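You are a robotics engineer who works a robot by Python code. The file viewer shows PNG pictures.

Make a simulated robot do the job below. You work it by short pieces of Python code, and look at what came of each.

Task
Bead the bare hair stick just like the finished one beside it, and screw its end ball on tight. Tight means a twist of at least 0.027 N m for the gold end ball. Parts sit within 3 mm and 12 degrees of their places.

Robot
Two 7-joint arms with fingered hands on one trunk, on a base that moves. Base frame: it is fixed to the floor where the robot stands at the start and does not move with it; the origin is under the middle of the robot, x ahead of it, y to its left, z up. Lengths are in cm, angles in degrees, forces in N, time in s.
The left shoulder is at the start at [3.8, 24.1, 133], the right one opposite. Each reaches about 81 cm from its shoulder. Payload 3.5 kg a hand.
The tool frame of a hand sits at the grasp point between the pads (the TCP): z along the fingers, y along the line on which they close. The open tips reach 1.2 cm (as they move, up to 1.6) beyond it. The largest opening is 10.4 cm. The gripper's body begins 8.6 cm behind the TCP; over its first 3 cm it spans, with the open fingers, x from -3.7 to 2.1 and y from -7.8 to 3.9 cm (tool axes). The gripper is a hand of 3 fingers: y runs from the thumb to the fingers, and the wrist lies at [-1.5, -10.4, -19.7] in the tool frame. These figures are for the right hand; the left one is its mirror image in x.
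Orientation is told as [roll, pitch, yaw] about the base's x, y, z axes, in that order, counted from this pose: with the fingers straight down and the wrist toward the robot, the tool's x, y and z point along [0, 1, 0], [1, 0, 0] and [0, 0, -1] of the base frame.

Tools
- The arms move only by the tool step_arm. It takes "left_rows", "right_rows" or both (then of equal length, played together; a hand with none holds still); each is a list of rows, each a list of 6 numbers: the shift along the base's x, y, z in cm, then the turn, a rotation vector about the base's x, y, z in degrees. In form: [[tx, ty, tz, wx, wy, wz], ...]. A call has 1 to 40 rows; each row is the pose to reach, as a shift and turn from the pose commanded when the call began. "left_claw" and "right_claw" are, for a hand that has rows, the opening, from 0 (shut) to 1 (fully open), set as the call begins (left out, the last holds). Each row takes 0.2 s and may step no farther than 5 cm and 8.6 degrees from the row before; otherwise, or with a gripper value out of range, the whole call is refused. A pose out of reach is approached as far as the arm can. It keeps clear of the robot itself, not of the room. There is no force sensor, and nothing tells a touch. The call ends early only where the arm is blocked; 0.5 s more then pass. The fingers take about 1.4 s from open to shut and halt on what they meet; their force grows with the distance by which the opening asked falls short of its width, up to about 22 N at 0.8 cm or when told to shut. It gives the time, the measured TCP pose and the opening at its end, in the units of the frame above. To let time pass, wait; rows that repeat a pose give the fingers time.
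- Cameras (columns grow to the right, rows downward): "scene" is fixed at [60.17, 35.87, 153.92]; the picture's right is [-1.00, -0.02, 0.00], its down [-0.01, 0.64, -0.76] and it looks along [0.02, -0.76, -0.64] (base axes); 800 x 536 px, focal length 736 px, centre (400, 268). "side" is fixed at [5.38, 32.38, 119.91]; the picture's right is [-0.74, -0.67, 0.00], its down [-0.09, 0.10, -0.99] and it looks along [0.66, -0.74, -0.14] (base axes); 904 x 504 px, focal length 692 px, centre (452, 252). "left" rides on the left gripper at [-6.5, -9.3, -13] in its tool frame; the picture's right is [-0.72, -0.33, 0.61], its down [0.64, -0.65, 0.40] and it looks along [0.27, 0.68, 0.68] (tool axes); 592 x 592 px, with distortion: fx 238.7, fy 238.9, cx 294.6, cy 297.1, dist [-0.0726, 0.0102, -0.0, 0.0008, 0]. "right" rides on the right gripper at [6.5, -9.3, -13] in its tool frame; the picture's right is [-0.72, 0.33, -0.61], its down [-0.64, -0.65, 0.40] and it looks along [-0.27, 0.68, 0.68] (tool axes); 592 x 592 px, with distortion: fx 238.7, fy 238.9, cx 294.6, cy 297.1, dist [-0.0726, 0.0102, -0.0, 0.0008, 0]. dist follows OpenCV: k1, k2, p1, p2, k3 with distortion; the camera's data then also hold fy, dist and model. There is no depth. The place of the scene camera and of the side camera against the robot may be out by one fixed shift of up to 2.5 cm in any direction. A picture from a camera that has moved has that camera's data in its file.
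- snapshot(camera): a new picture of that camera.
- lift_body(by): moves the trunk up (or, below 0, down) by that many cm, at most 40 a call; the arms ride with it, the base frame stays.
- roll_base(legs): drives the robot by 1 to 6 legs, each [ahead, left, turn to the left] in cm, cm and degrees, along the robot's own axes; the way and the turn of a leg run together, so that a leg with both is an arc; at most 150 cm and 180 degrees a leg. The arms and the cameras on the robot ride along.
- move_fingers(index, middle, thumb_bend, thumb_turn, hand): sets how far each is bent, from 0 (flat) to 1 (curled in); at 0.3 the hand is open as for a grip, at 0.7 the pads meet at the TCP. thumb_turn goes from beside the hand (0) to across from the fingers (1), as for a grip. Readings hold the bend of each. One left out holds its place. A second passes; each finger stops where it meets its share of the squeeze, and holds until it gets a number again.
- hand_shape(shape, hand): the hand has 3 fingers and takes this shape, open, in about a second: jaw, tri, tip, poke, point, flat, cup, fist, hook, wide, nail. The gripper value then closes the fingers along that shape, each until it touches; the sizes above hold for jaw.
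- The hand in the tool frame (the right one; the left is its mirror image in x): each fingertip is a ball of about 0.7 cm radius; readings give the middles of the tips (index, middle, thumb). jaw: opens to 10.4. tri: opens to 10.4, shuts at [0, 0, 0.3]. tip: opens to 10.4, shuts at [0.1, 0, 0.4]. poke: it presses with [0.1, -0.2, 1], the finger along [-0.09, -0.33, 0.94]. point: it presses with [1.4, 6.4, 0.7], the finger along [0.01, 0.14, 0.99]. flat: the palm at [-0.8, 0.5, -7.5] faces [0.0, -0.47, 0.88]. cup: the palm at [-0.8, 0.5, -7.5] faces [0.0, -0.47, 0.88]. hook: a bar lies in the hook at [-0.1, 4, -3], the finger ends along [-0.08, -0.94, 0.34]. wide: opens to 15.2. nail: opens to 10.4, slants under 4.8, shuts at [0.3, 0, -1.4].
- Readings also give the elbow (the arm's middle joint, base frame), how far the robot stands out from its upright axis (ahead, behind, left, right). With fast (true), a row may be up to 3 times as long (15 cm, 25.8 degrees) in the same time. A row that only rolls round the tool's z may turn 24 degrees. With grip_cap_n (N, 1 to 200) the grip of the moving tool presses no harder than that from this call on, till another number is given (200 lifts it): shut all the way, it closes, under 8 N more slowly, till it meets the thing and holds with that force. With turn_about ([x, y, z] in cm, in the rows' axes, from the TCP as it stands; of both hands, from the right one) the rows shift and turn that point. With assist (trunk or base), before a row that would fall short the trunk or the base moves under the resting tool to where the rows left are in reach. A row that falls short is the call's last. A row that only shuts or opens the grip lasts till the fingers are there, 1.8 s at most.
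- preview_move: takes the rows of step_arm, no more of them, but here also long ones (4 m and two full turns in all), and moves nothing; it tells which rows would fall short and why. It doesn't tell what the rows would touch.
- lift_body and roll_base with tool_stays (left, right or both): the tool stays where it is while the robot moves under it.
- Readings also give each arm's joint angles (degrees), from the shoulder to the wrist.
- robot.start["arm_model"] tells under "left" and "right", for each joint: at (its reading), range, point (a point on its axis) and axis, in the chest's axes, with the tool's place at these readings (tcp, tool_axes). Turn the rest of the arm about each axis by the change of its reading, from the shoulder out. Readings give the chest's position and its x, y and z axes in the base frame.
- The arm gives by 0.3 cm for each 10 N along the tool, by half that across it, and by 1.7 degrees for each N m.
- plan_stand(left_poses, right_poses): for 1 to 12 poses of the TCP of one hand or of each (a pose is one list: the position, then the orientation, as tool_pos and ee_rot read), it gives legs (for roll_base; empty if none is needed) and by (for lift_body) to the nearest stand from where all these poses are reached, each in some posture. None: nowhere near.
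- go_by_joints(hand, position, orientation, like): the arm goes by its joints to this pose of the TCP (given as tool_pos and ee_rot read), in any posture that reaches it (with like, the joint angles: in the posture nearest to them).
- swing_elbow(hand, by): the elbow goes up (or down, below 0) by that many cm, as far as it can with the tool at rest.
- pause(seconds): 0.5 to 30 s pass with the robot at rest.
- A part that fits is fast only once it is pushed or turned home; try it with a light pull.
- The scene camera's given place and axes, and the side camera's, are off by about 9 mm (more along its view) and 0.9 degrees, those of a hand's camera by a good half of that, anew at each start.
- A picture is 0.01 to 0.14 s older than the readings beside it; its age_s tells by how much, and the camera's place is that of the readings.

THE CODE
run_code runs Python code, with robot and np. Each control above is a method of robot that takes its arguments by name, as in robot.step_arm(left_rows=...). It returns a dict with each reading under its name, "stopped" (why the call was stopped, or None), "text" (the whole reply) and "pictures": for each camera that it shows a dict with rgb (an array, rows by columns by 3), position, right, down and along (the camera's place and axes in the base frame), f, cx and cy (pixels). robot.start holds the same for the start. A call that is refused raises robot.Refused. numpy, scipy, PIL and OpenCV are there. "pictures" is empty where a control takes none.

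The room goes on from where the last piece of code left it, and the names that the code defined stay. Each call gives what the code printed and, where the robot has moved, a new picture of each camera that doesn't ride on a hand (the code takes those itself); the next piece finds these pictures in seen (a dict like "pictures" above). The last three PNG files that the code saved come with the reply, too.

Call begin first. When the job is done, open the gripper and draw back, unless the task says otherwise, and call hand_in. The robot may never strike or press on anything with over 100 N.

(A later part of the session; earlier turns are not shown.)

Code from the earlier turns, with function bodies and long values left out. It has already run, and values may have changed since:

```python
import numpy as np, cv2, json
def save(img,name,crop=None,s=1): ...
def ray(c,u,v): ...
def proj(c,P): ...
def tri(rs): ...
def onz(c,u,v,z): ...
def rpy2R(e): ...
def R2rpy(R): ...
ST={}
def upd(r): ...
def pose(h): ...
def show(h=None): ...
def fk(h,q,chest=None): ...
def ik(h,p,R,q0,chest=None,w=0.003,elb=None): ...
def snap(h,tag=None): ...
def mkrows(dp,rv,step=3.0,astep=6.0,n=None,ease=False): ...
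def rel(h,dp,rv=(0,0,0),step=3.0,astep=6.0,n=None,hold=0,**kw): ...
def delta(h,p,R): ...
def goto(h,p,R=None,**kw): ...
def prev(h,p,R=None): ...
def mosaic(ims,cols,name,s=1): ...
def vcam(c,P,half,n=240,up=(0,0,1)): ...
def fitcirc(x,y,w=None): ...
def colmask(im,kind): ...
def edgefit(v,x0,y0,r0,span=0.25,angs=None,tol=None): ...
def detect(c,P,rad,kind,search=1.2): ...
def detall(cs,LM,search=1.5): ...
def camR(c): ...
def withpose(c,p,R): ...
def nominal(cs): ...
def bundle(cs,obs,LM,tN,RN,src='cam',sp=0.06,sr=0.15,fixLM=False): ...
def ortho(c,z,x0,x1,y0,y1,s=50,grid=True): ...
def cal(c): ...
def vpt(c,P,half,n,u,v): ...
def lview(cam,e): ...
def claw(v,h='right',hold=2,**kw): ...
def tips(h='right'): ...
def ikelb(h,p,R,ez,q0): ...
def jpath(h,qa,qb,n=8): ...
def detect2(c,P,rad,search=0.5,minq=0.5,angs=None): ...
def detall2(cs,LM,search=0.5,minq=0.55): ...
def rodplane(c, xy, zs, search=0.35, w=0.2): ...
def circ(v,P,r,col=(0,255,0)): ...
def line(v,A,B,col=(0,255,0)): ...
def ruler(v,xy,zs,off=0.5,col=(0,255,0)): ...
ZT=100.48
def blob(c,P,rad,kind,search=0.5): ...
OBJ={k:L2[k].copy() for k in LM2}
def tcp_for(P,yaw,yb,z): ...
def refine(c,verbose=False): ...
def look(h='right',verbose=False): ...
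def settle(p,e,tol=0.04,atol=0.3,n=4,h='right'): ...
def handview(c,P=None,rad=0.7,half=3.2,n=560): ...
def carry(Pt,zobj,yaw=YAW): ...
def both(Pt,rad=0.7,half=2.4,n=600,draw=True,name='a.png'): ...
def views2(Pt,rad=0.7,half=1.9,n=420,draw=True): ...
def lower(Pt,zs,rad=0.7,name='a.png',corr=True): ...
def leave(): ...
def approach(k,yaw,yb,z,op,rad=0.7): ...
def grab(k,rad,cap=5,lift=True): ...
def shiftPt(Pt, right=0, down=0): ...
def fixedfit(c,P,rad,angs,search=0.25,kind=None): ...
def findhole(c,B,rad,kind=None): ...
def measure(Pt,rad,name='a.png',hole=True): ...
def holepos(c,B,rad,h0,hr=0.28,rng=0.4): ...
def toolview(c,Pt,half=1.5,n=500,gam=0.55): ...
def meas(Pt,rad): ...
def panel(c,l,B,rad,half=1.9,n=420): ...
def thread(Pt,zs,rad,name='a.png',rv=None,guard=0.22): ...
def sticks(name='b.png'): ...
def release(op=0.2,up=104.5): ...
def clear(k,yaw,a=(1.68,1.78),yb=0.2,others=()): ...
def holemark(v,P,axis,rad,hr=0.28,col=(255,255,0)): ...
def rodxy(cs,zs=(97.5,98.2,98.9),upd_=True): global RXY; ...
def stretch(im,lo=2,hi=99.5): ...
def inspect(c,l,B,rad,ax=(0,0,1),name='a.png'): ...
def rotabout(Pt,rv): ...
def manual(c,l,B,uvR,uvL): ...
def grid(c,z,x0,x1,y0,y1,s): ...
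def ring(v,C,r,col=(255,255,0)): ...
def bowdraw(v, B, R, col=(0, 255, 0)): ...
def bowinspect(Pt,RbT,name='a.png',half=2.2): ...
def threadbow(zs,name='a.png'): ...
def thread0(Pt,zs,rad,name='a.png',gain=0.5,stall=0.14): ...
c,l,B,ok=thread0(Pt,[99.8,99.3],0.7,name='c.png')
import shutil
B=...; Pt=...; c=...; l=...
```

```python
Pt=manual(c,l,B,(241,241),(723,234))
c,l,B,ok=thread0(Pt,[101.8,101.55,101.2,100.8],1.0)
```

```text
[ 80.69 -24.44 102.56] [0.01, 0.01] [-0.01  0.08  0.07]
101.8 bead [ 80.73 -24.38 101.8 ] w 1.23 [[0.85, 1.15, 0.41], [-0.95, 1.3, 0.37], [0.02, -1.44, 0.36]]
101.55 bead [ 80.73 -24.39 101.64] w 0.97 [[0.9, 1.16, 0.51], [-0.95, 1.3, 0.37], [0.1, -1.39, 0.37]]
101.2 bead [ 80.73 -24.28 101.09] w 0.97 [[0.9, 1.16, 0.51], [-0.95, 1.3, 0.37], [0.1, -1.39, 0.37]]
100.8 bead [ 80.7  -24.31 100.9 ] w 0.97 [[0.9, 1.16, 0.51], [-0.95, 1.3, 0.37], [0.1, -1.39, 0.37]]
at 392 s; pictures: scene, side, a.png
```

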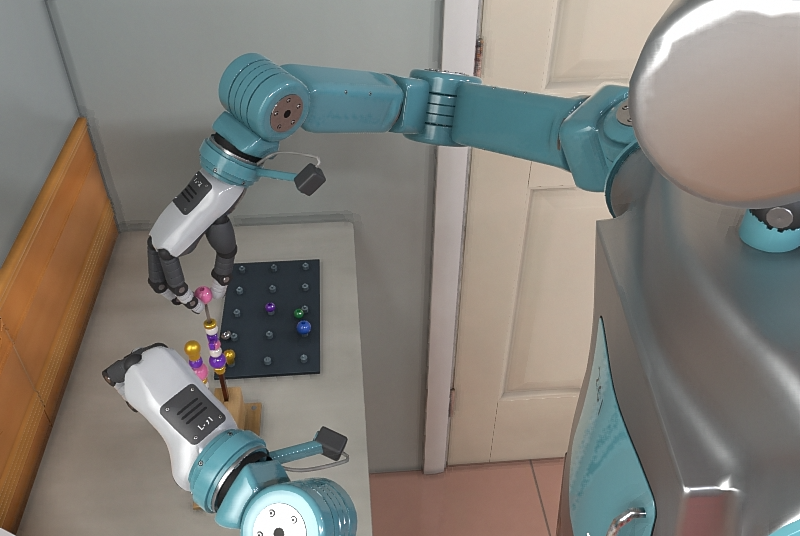

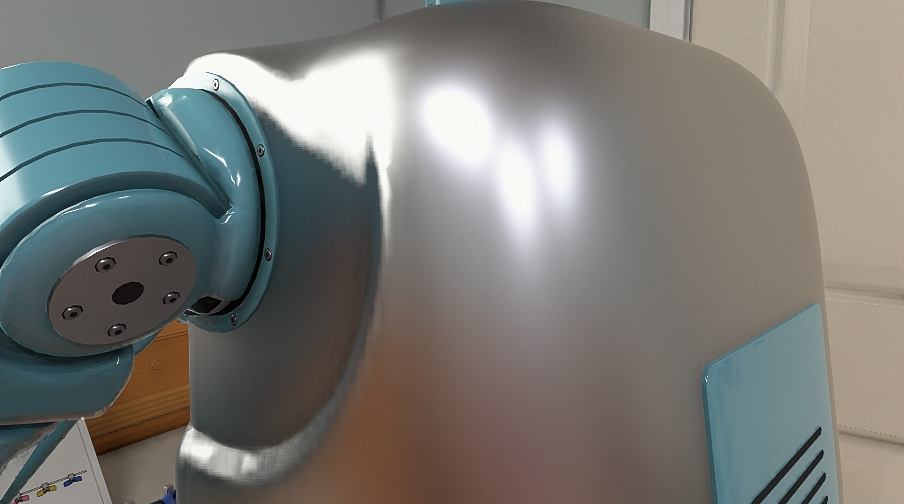

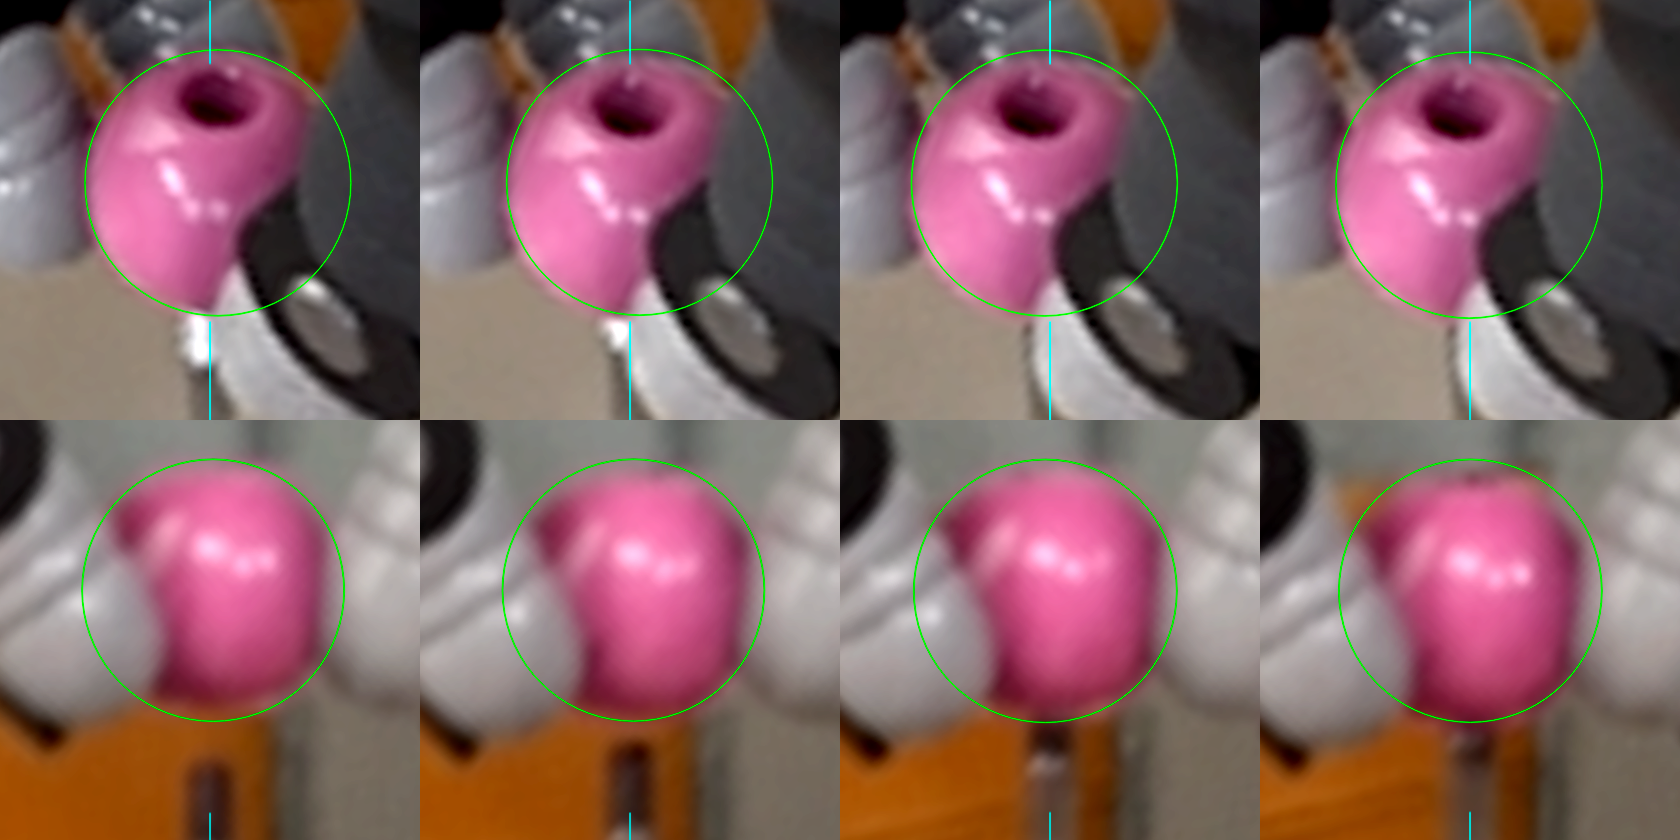

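```python
c,l,B,ok=thread0(Pt,[100.4,99.9,99.3,98.6],1.0,name='c.png',stall=0.17)
if ok:
    release(0.27)
    c=approach('purple',20,0.12,OBJ['purple'][2]+0.42,0.19,0.7)
```

```text
100.4 bead [ 80.74 -24.4  100.35] w 0.97 [[0.9, 1.16, 0.51], [-0.95, 1.3, 0.37], [0.1, -1.39, 0.37]]
99.9 bead [ 80.68 -24.33  99.92] w 0.97 [[0.9, 1.16, 0.51], [-0.95, 1.3, 0.37], [0.1, -1.39, 0.37]]
99.3 bead [ 80.73 -24.28  99.24] w 0.73 [[0.9, 1.16, 0.51], [-0.95, 1.2, 0.46], [0.07, -1.44, 0.46]]
98.6 bead [ 80.71 -24.28  98.6 ] w 0.83 [[0.9, 1.16, 0.51], [-0.95, 1.2, 0.46], [-0.01, -1.38, 0.26]]
settled 1 err [ 0.07  0.06 -0.07] [-0.19 -0.06 -0.05] 3
settled 1 err [-0.    0.   -0.02] [0.41 0.05 0.17] 3
at [ 78.72 -44.94  80.19] want [ 78.72 -44.92  80.16] [-0.48  0.06 19.89] elbow [43.43, -55.62, 108.26]
at 409 s; pictures: scene, side, c.png, b.png, a.png
```

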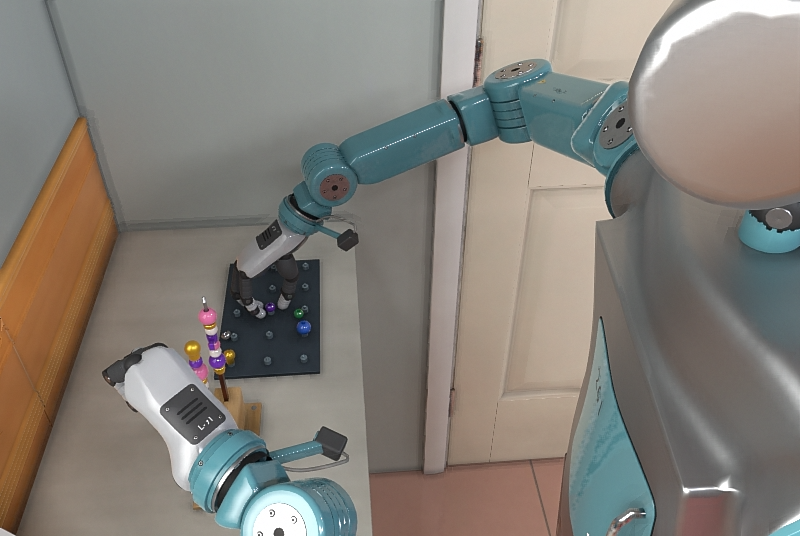

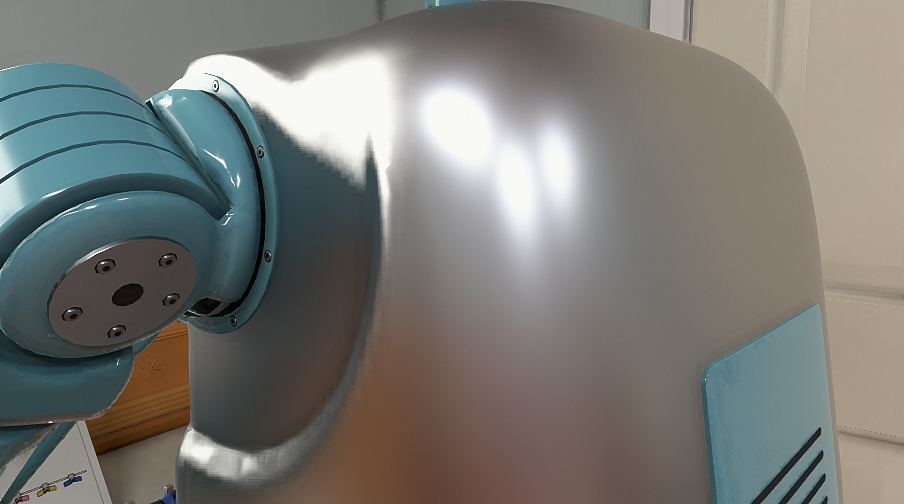

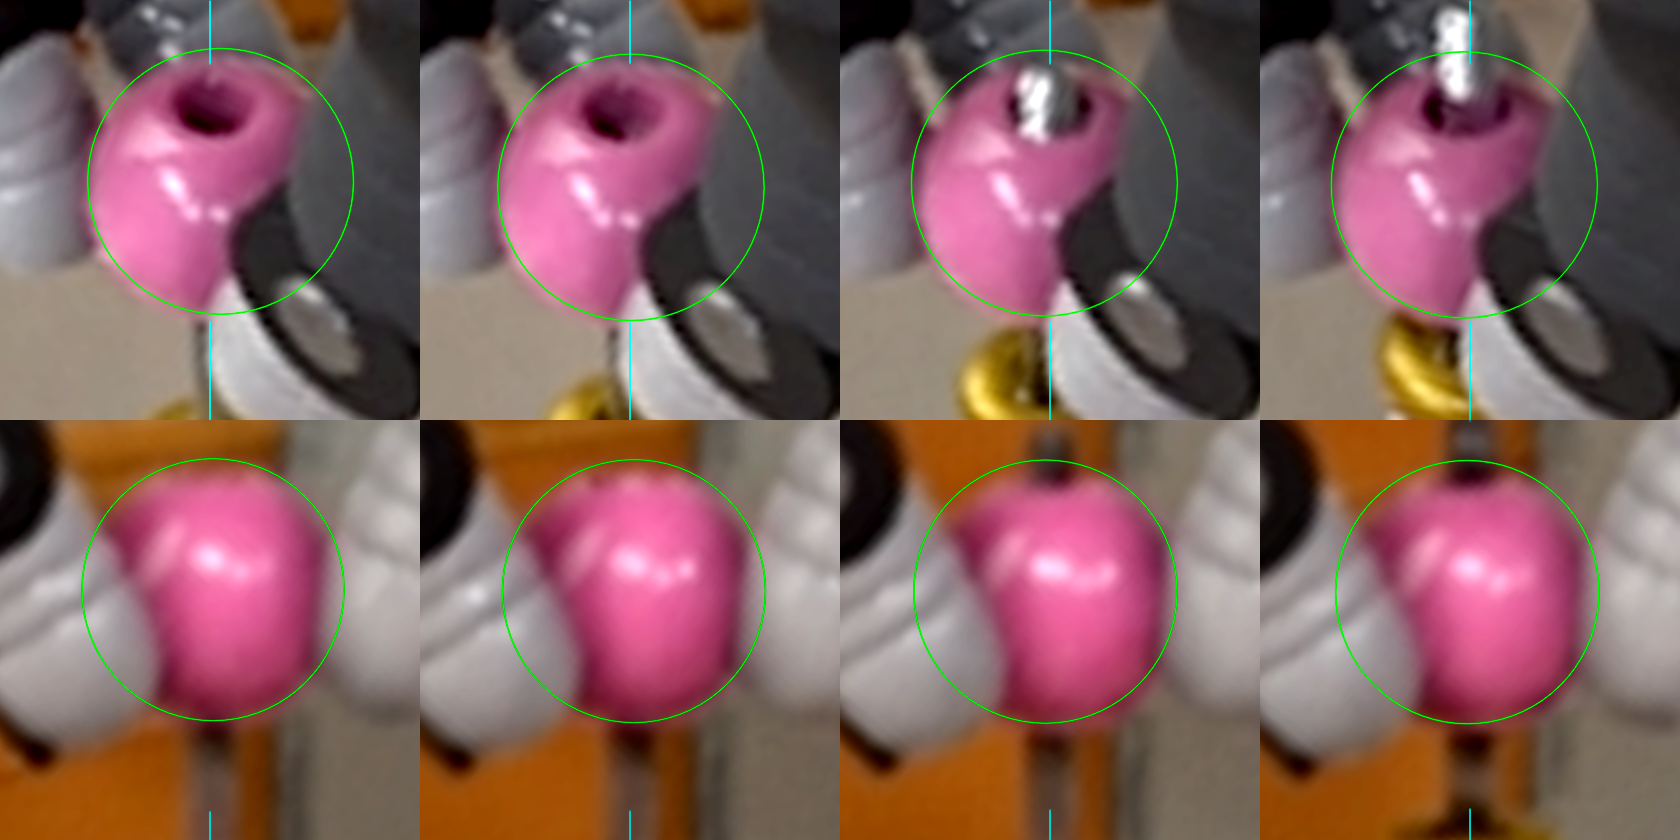

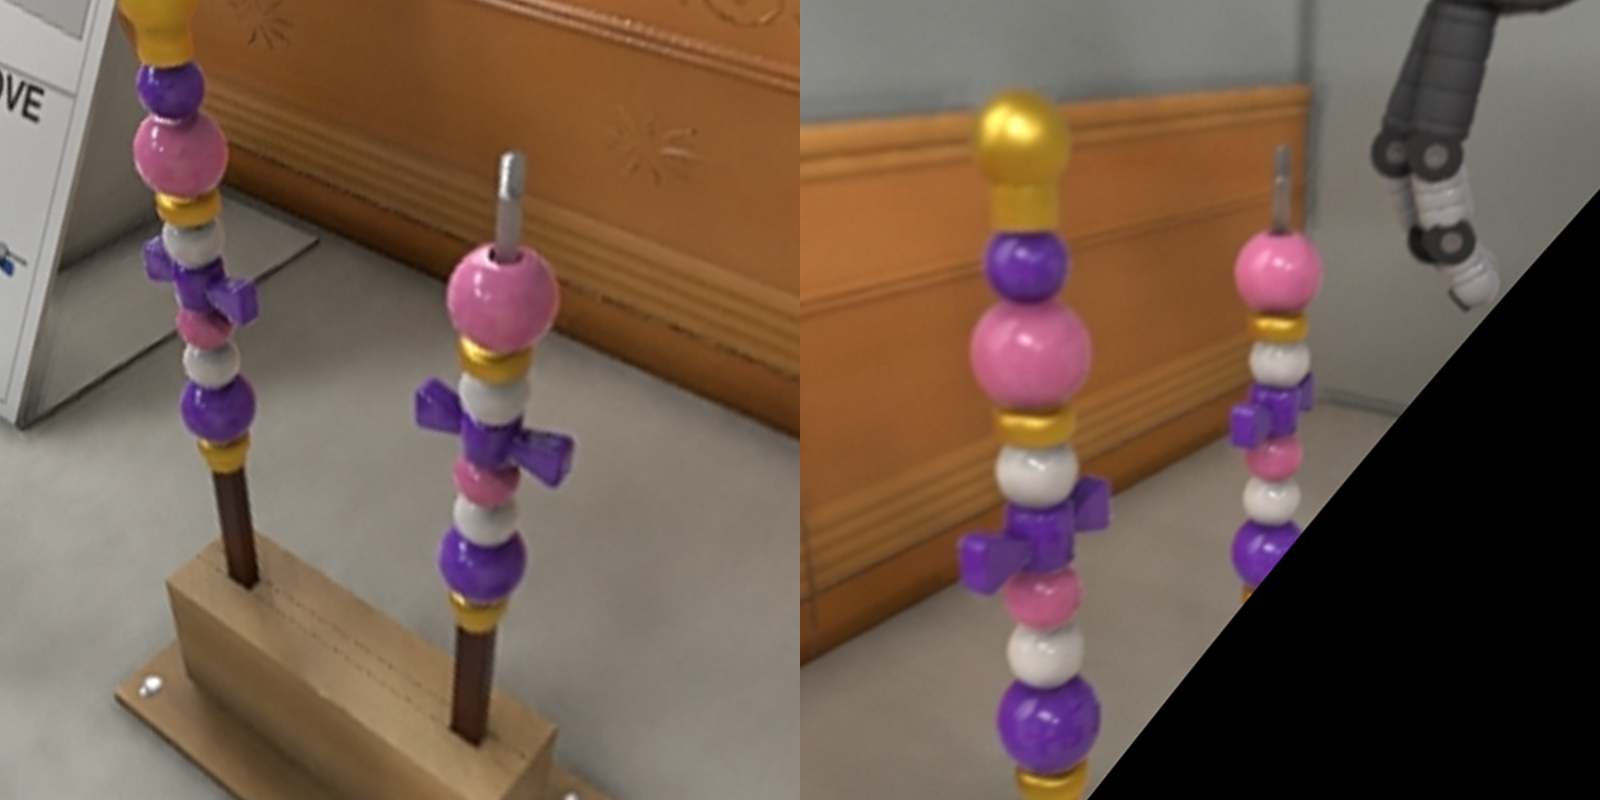

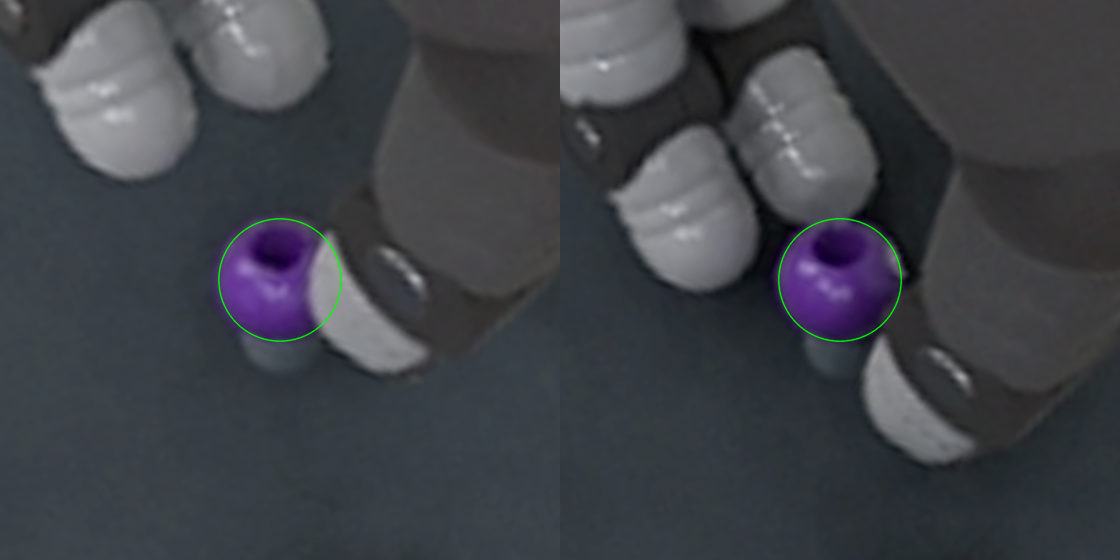

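```python
Pt=grab('purple',0.7,cap=3.5)
shutil.copy('a.png','b.png')
c=carry(Pt,102.1)
c=look();l=look('left');rodxy([c,l],zs=(99.2,99.35,99.5));B=c['tp']+c['tR']@Pt;print(B,Pt)
inspect(c,l,B,0.7)
```

```text
0.58 [[0.84, 0.87, 0.36], [-0.77, 0.82, 0.4], [0.01, -1.14, 0.32]]
0.49 [[0.84, 0.87, 0.36], [-0.77, 0.82, 0.4], [0.16, -1.19, 0.32]]
Pt [0.03 0.16 0.5 ]
settled 2 err [ 0.04  0.05 -0.06] [ 0.06 -0.03  0.23] 5
  rod off [0.02 0.01 0.03]
  rod off [-0.04 -0.04 -0.03]
rod [ 80.78 -24.34]
[ 80.67 -24.39 102.13] [0.03 0.16 0.5 ]
at 421 s; pictures: scene, side, b.png, a.png
```

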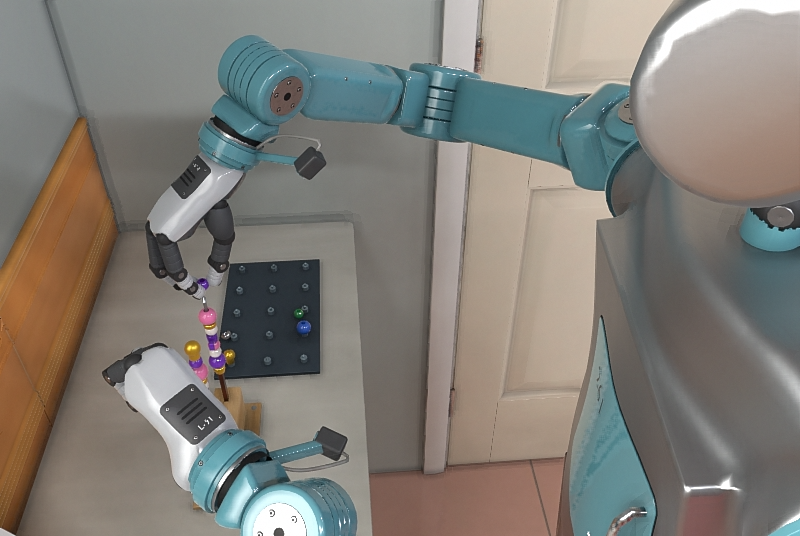

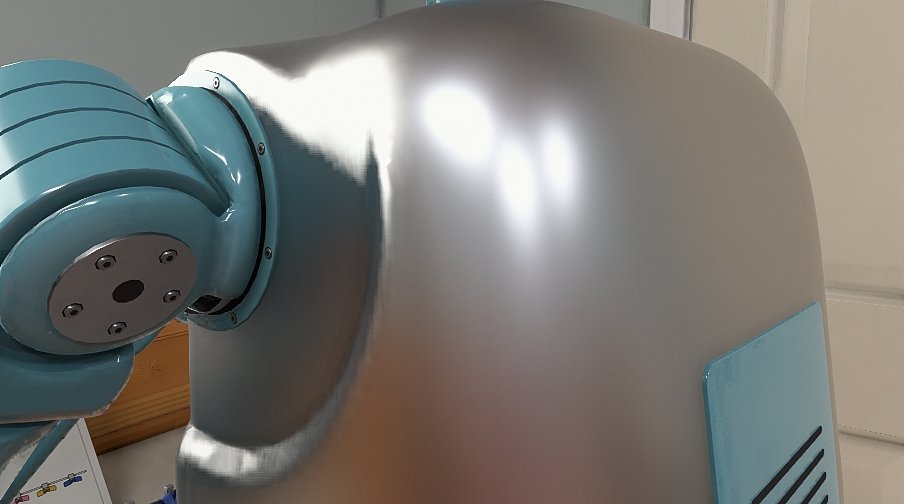

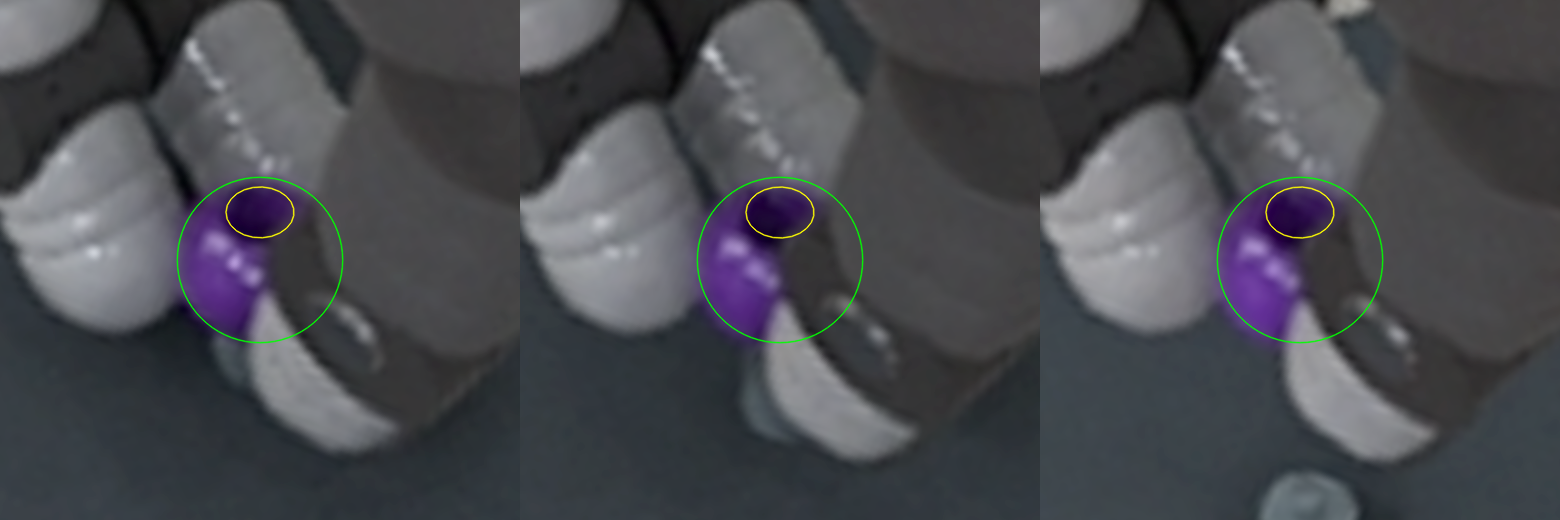

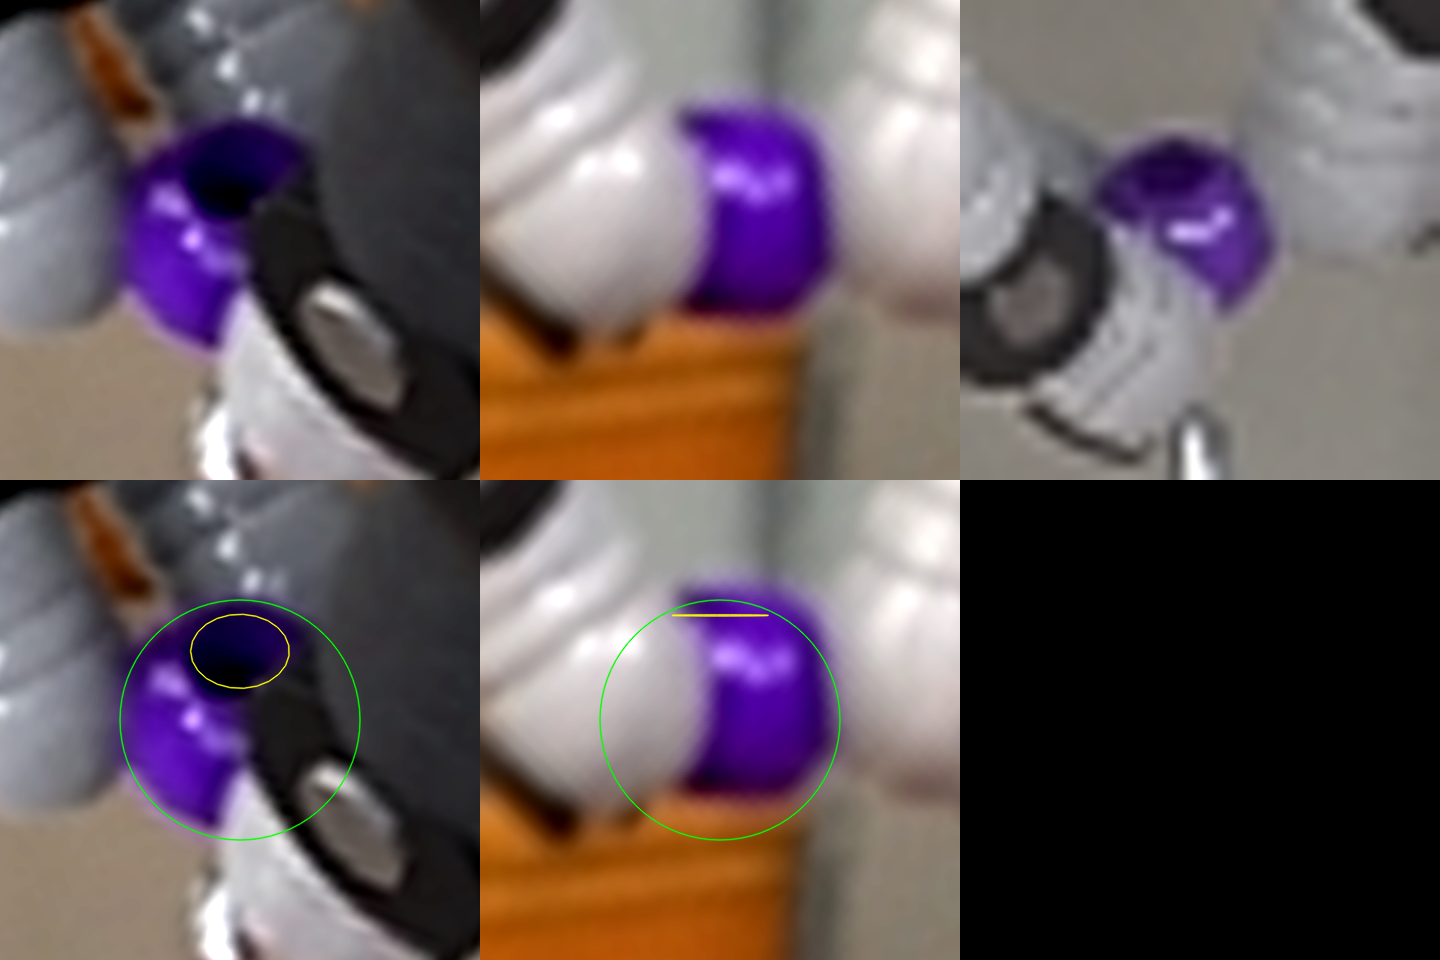

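```python
Pt=manual(c,l,B,(238,238),(731,211))
c,l,B,ok=thread0(Pt,[101.5,101.25,100.9,100.5],0.7)
```

```text
[ 80.57 -24.37 102.29] [0.01, 0.01] [0.1  0.08 0.34]
101.5 bead [ 80.77 -24.23 101.56] w 0.57 [[0.84, 0.87, 0.36], [-0.88, 0.81, 0.42], [-0.02, -1.11, 0.25]]
101.25 bead [ 80.8  -24.28 101.21] w 0.57 [[0.84, 0.87, 0.36], [-0.88, 0.81, 0.42], [-0.02, -1.11, 0.25]]
100.9 bead [ 80.8  -24.31 100.88] w 0.57 [[0.84, 0.87, 0.36], [-0.88, 0.81, 0.42], [-0.02, -1.11, 0.25]]
100.5 bead [ 80.76 -24.36 100.64] w 0.57 [[0.84, 0.87, 0.36], [-0.88, 0.81, 0.42], [-0.02, -1.11, 0.25]]
at 425 s; pictures: scene, side, a.png
```

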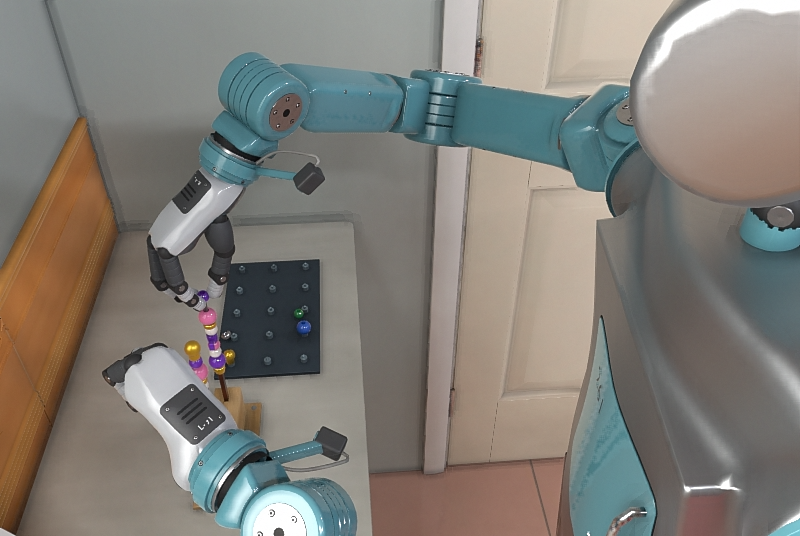

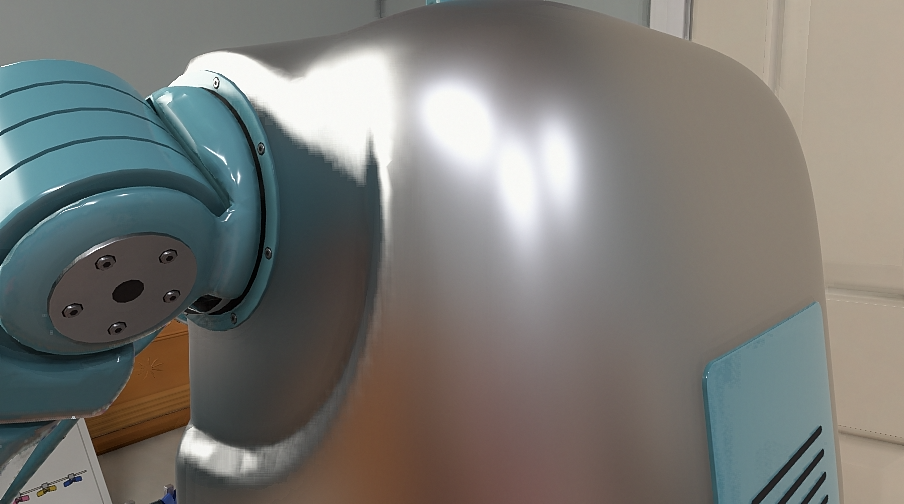

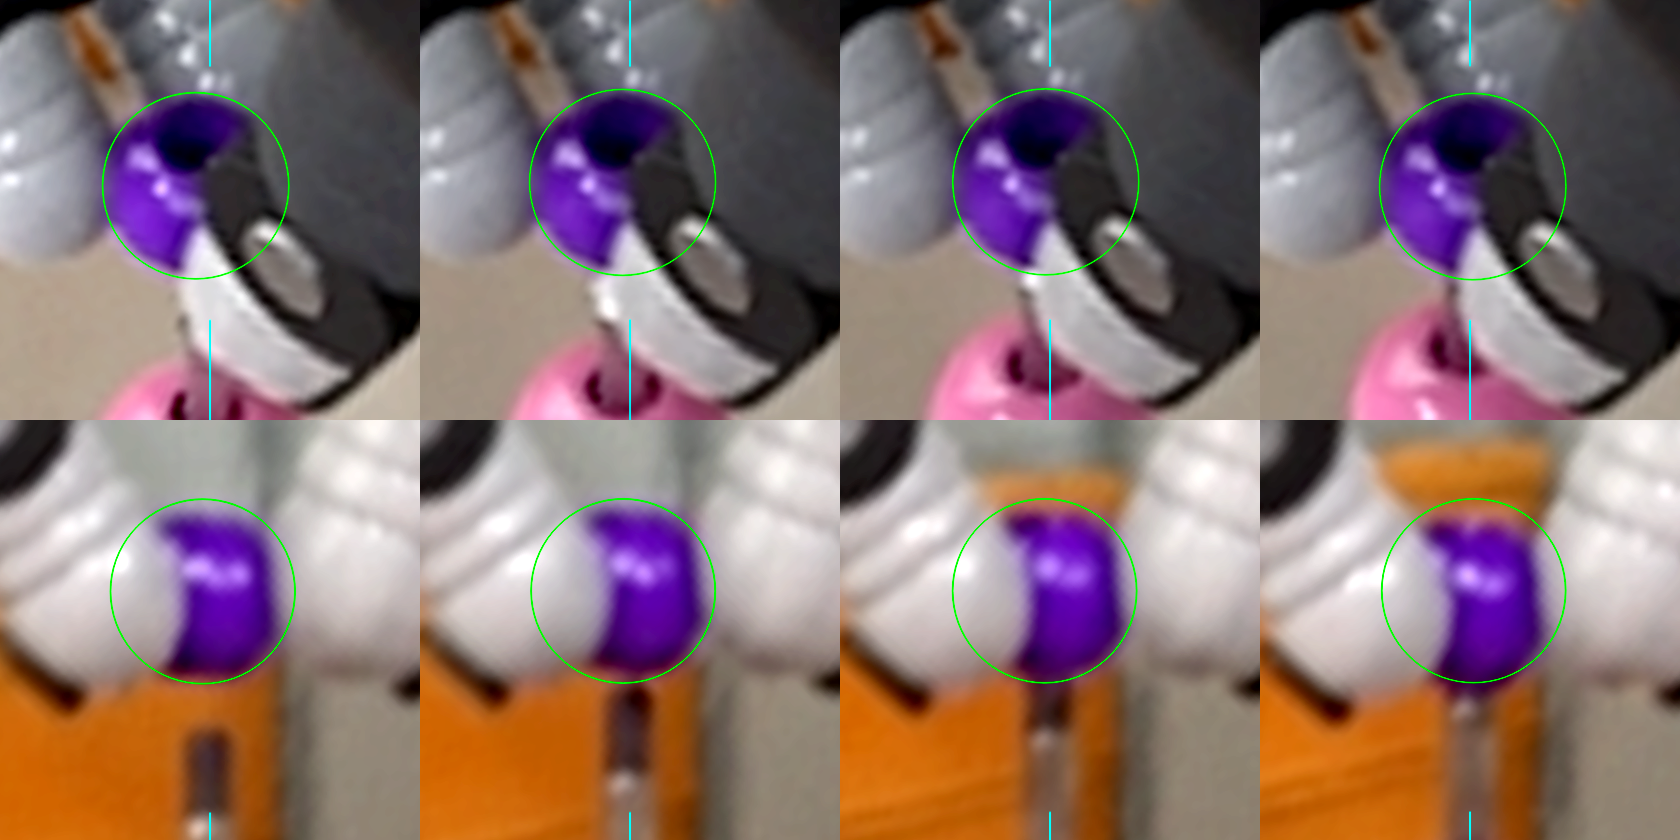

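```python
c,l,B,ok=thread0(Pt,[100.15,99.75],0.7,name='c.png',stall=0.17)
if ok:
    release(0.2)
    c=approach('ball',20,0.12,OBJ['ball'][2]+0.47,0.22,0.8)
```

```text
100.15 bead [ 80.84 -24.3  100.02] w 0.57 [[0.84, 0.87, 0.36], [-0.88, 0.81, 0.42], [-0.02, -1.11, 0.25]]
99.75 bead [ 80.81 -24.33  99.79] w 0.57 [[0.84, 0.87, 0.36], [-0.88, 0.81, 0.42], [-0.02, -1.11, 0.25]]
settled 1 err [ 0.06 -0.05  0.06] [ 0.24 -0.1   0.27] 2
settled 2 err [-0.07  0.1   0.02] [-0.35 -0.21 -0.11] 2
at [ 82.74 -34.44  80.98] want [ 82.72 -34.5   80.9 ] [ 0.42 -0.03 20.11] elbow [48.31, -51.66, 104.55]
at 439 s; pictures: scene, side, c.png, b.png, a.png
```

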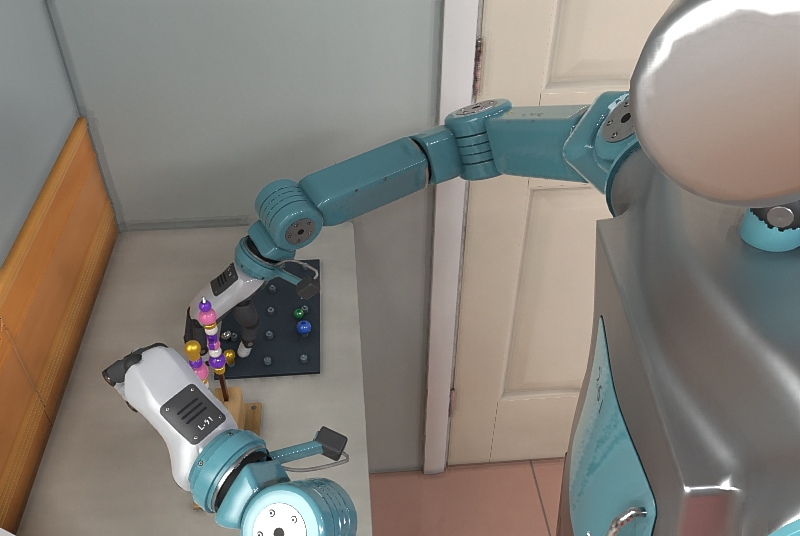

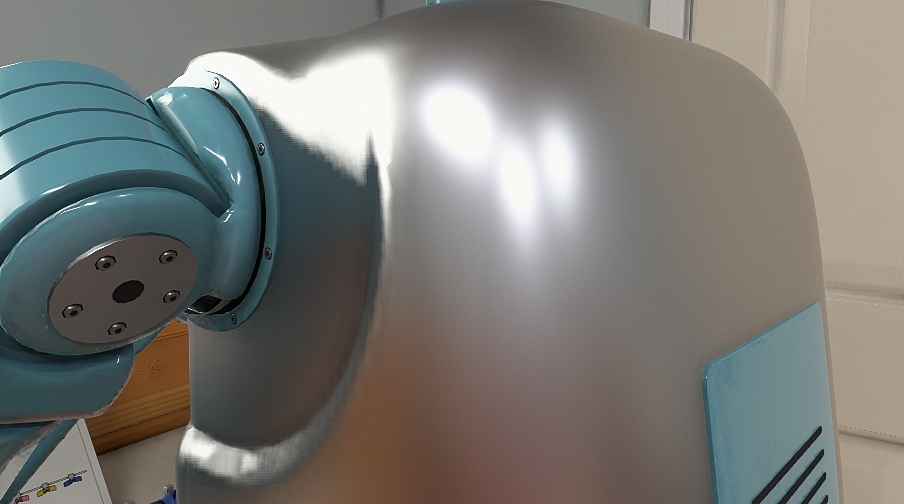

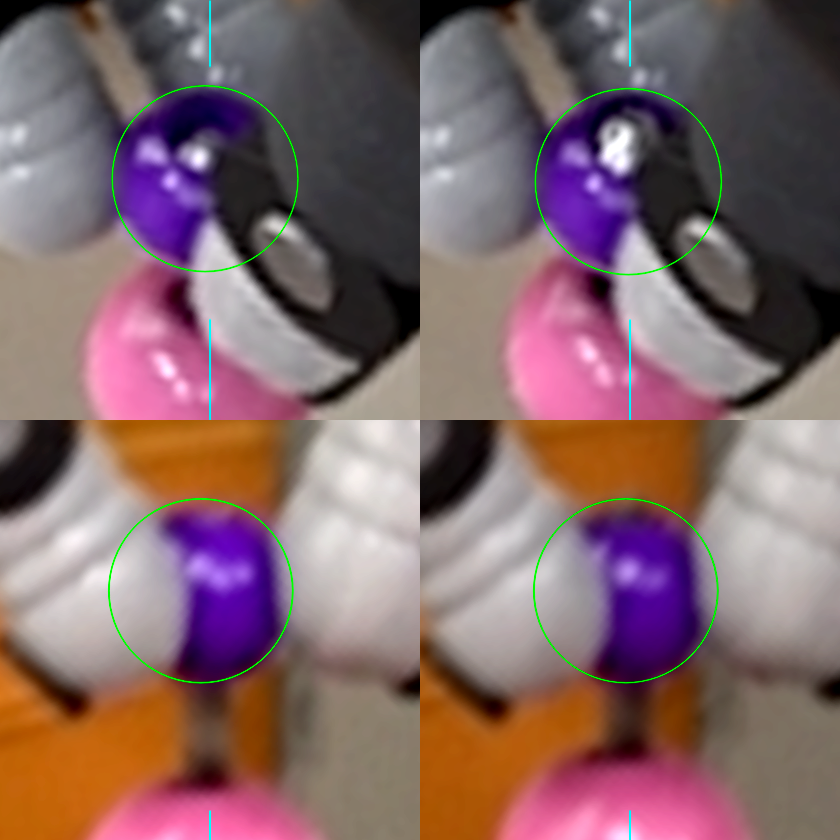

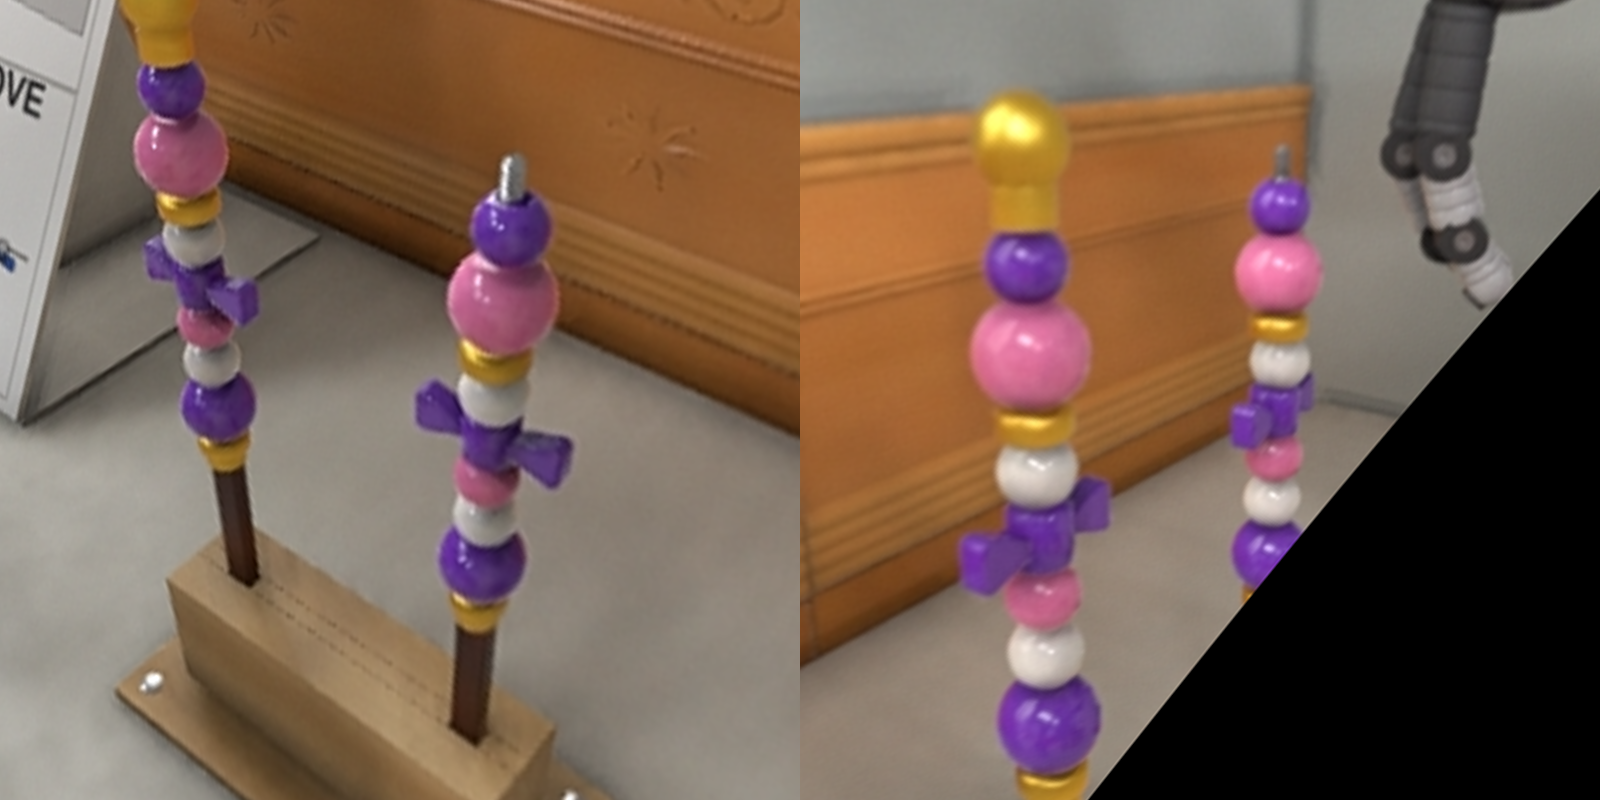

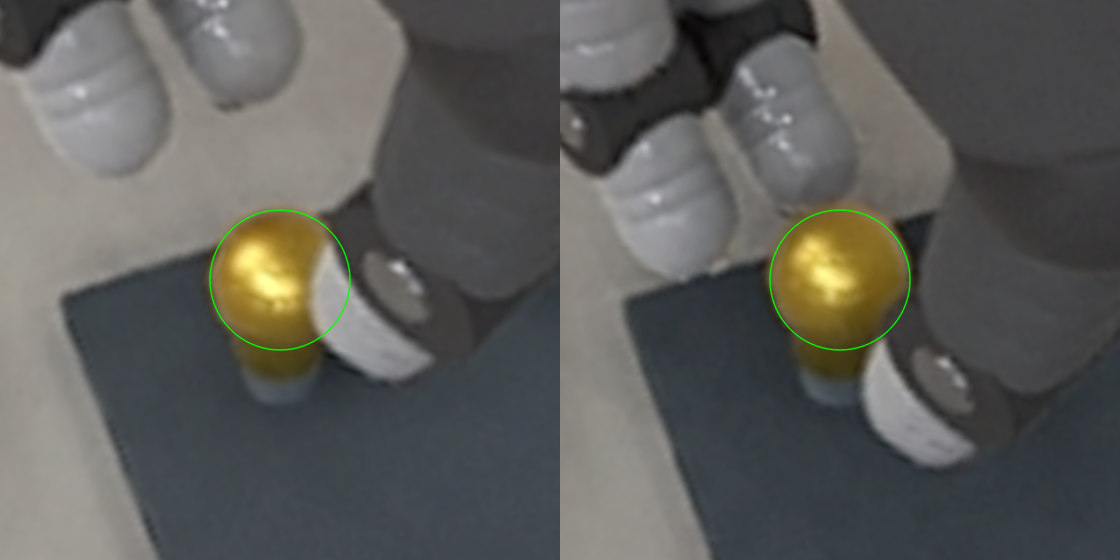

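```python
rel('right',[0,-0.03,-0.07],hold=1)
Pt=grab('ball',0.8,cap=5)
shutil.copy('a.png','b.png')
def balldraw(v,B,ax=(0,0,1)):
    ax=np.array(ax,float);circ(v,B,0.8);r=v['right']
    for s in(1,-1): line(v,B-ax*0.62+s*r*0.52,B-ax*1.35+s*r*0.52)
    ring(v,B-ax*1.35,0.52,(0,255,0))
def ballinspect(Pt,name='a.png',axT=None):
    c=look();l=look('left');B=c['tp']+c['tR']@Pt;raw=[];ims=[]
    ax=(0,0,1) if axT is None else c['tR']@axT
    for k in(c,l):
        v=vcam(k,B-[0,0,0.7],2.0,560);v['rgb']=stretch(v['rgb'].astype(float));raw.append(v['rgb'].copy());balldraw(v,B,ax);ims.append(v['rgb'])
    sc=robot.snapshot(camera='scene')['pictures']['scene']['rgb'];u,w=203,int(round(297-(B[2]-0.7-ZT)*7.2))
    mosaic(raw+[cv2.resize(sc[w-20:w+20,u-20:u+20],(560,560),interpolation=cv2.INTER_CUBIC)]+ims,3,name);return c,l,B
if 0.4<ST['right_gripper_width']<1.3:
    c=carry(Pt,102.9)
    c,l,B=ballinspect(Pt);print(B,Pt,ST['right_gripper_width'])
```

```text
0.47 [[0.93, 0.84, 0.34], [-0.78, 1.03, 0.39], [-0.02, -0.96, 0.3]]
0.16 [[0.85, 0.7, 0.38], [-0.83, 0.95, 0.46], [-0.14, -1.0, 0.33]]
Pt [-0.02  0.11  0.35]
at 444 s; pictures: scene, side, a.png, b.png
```

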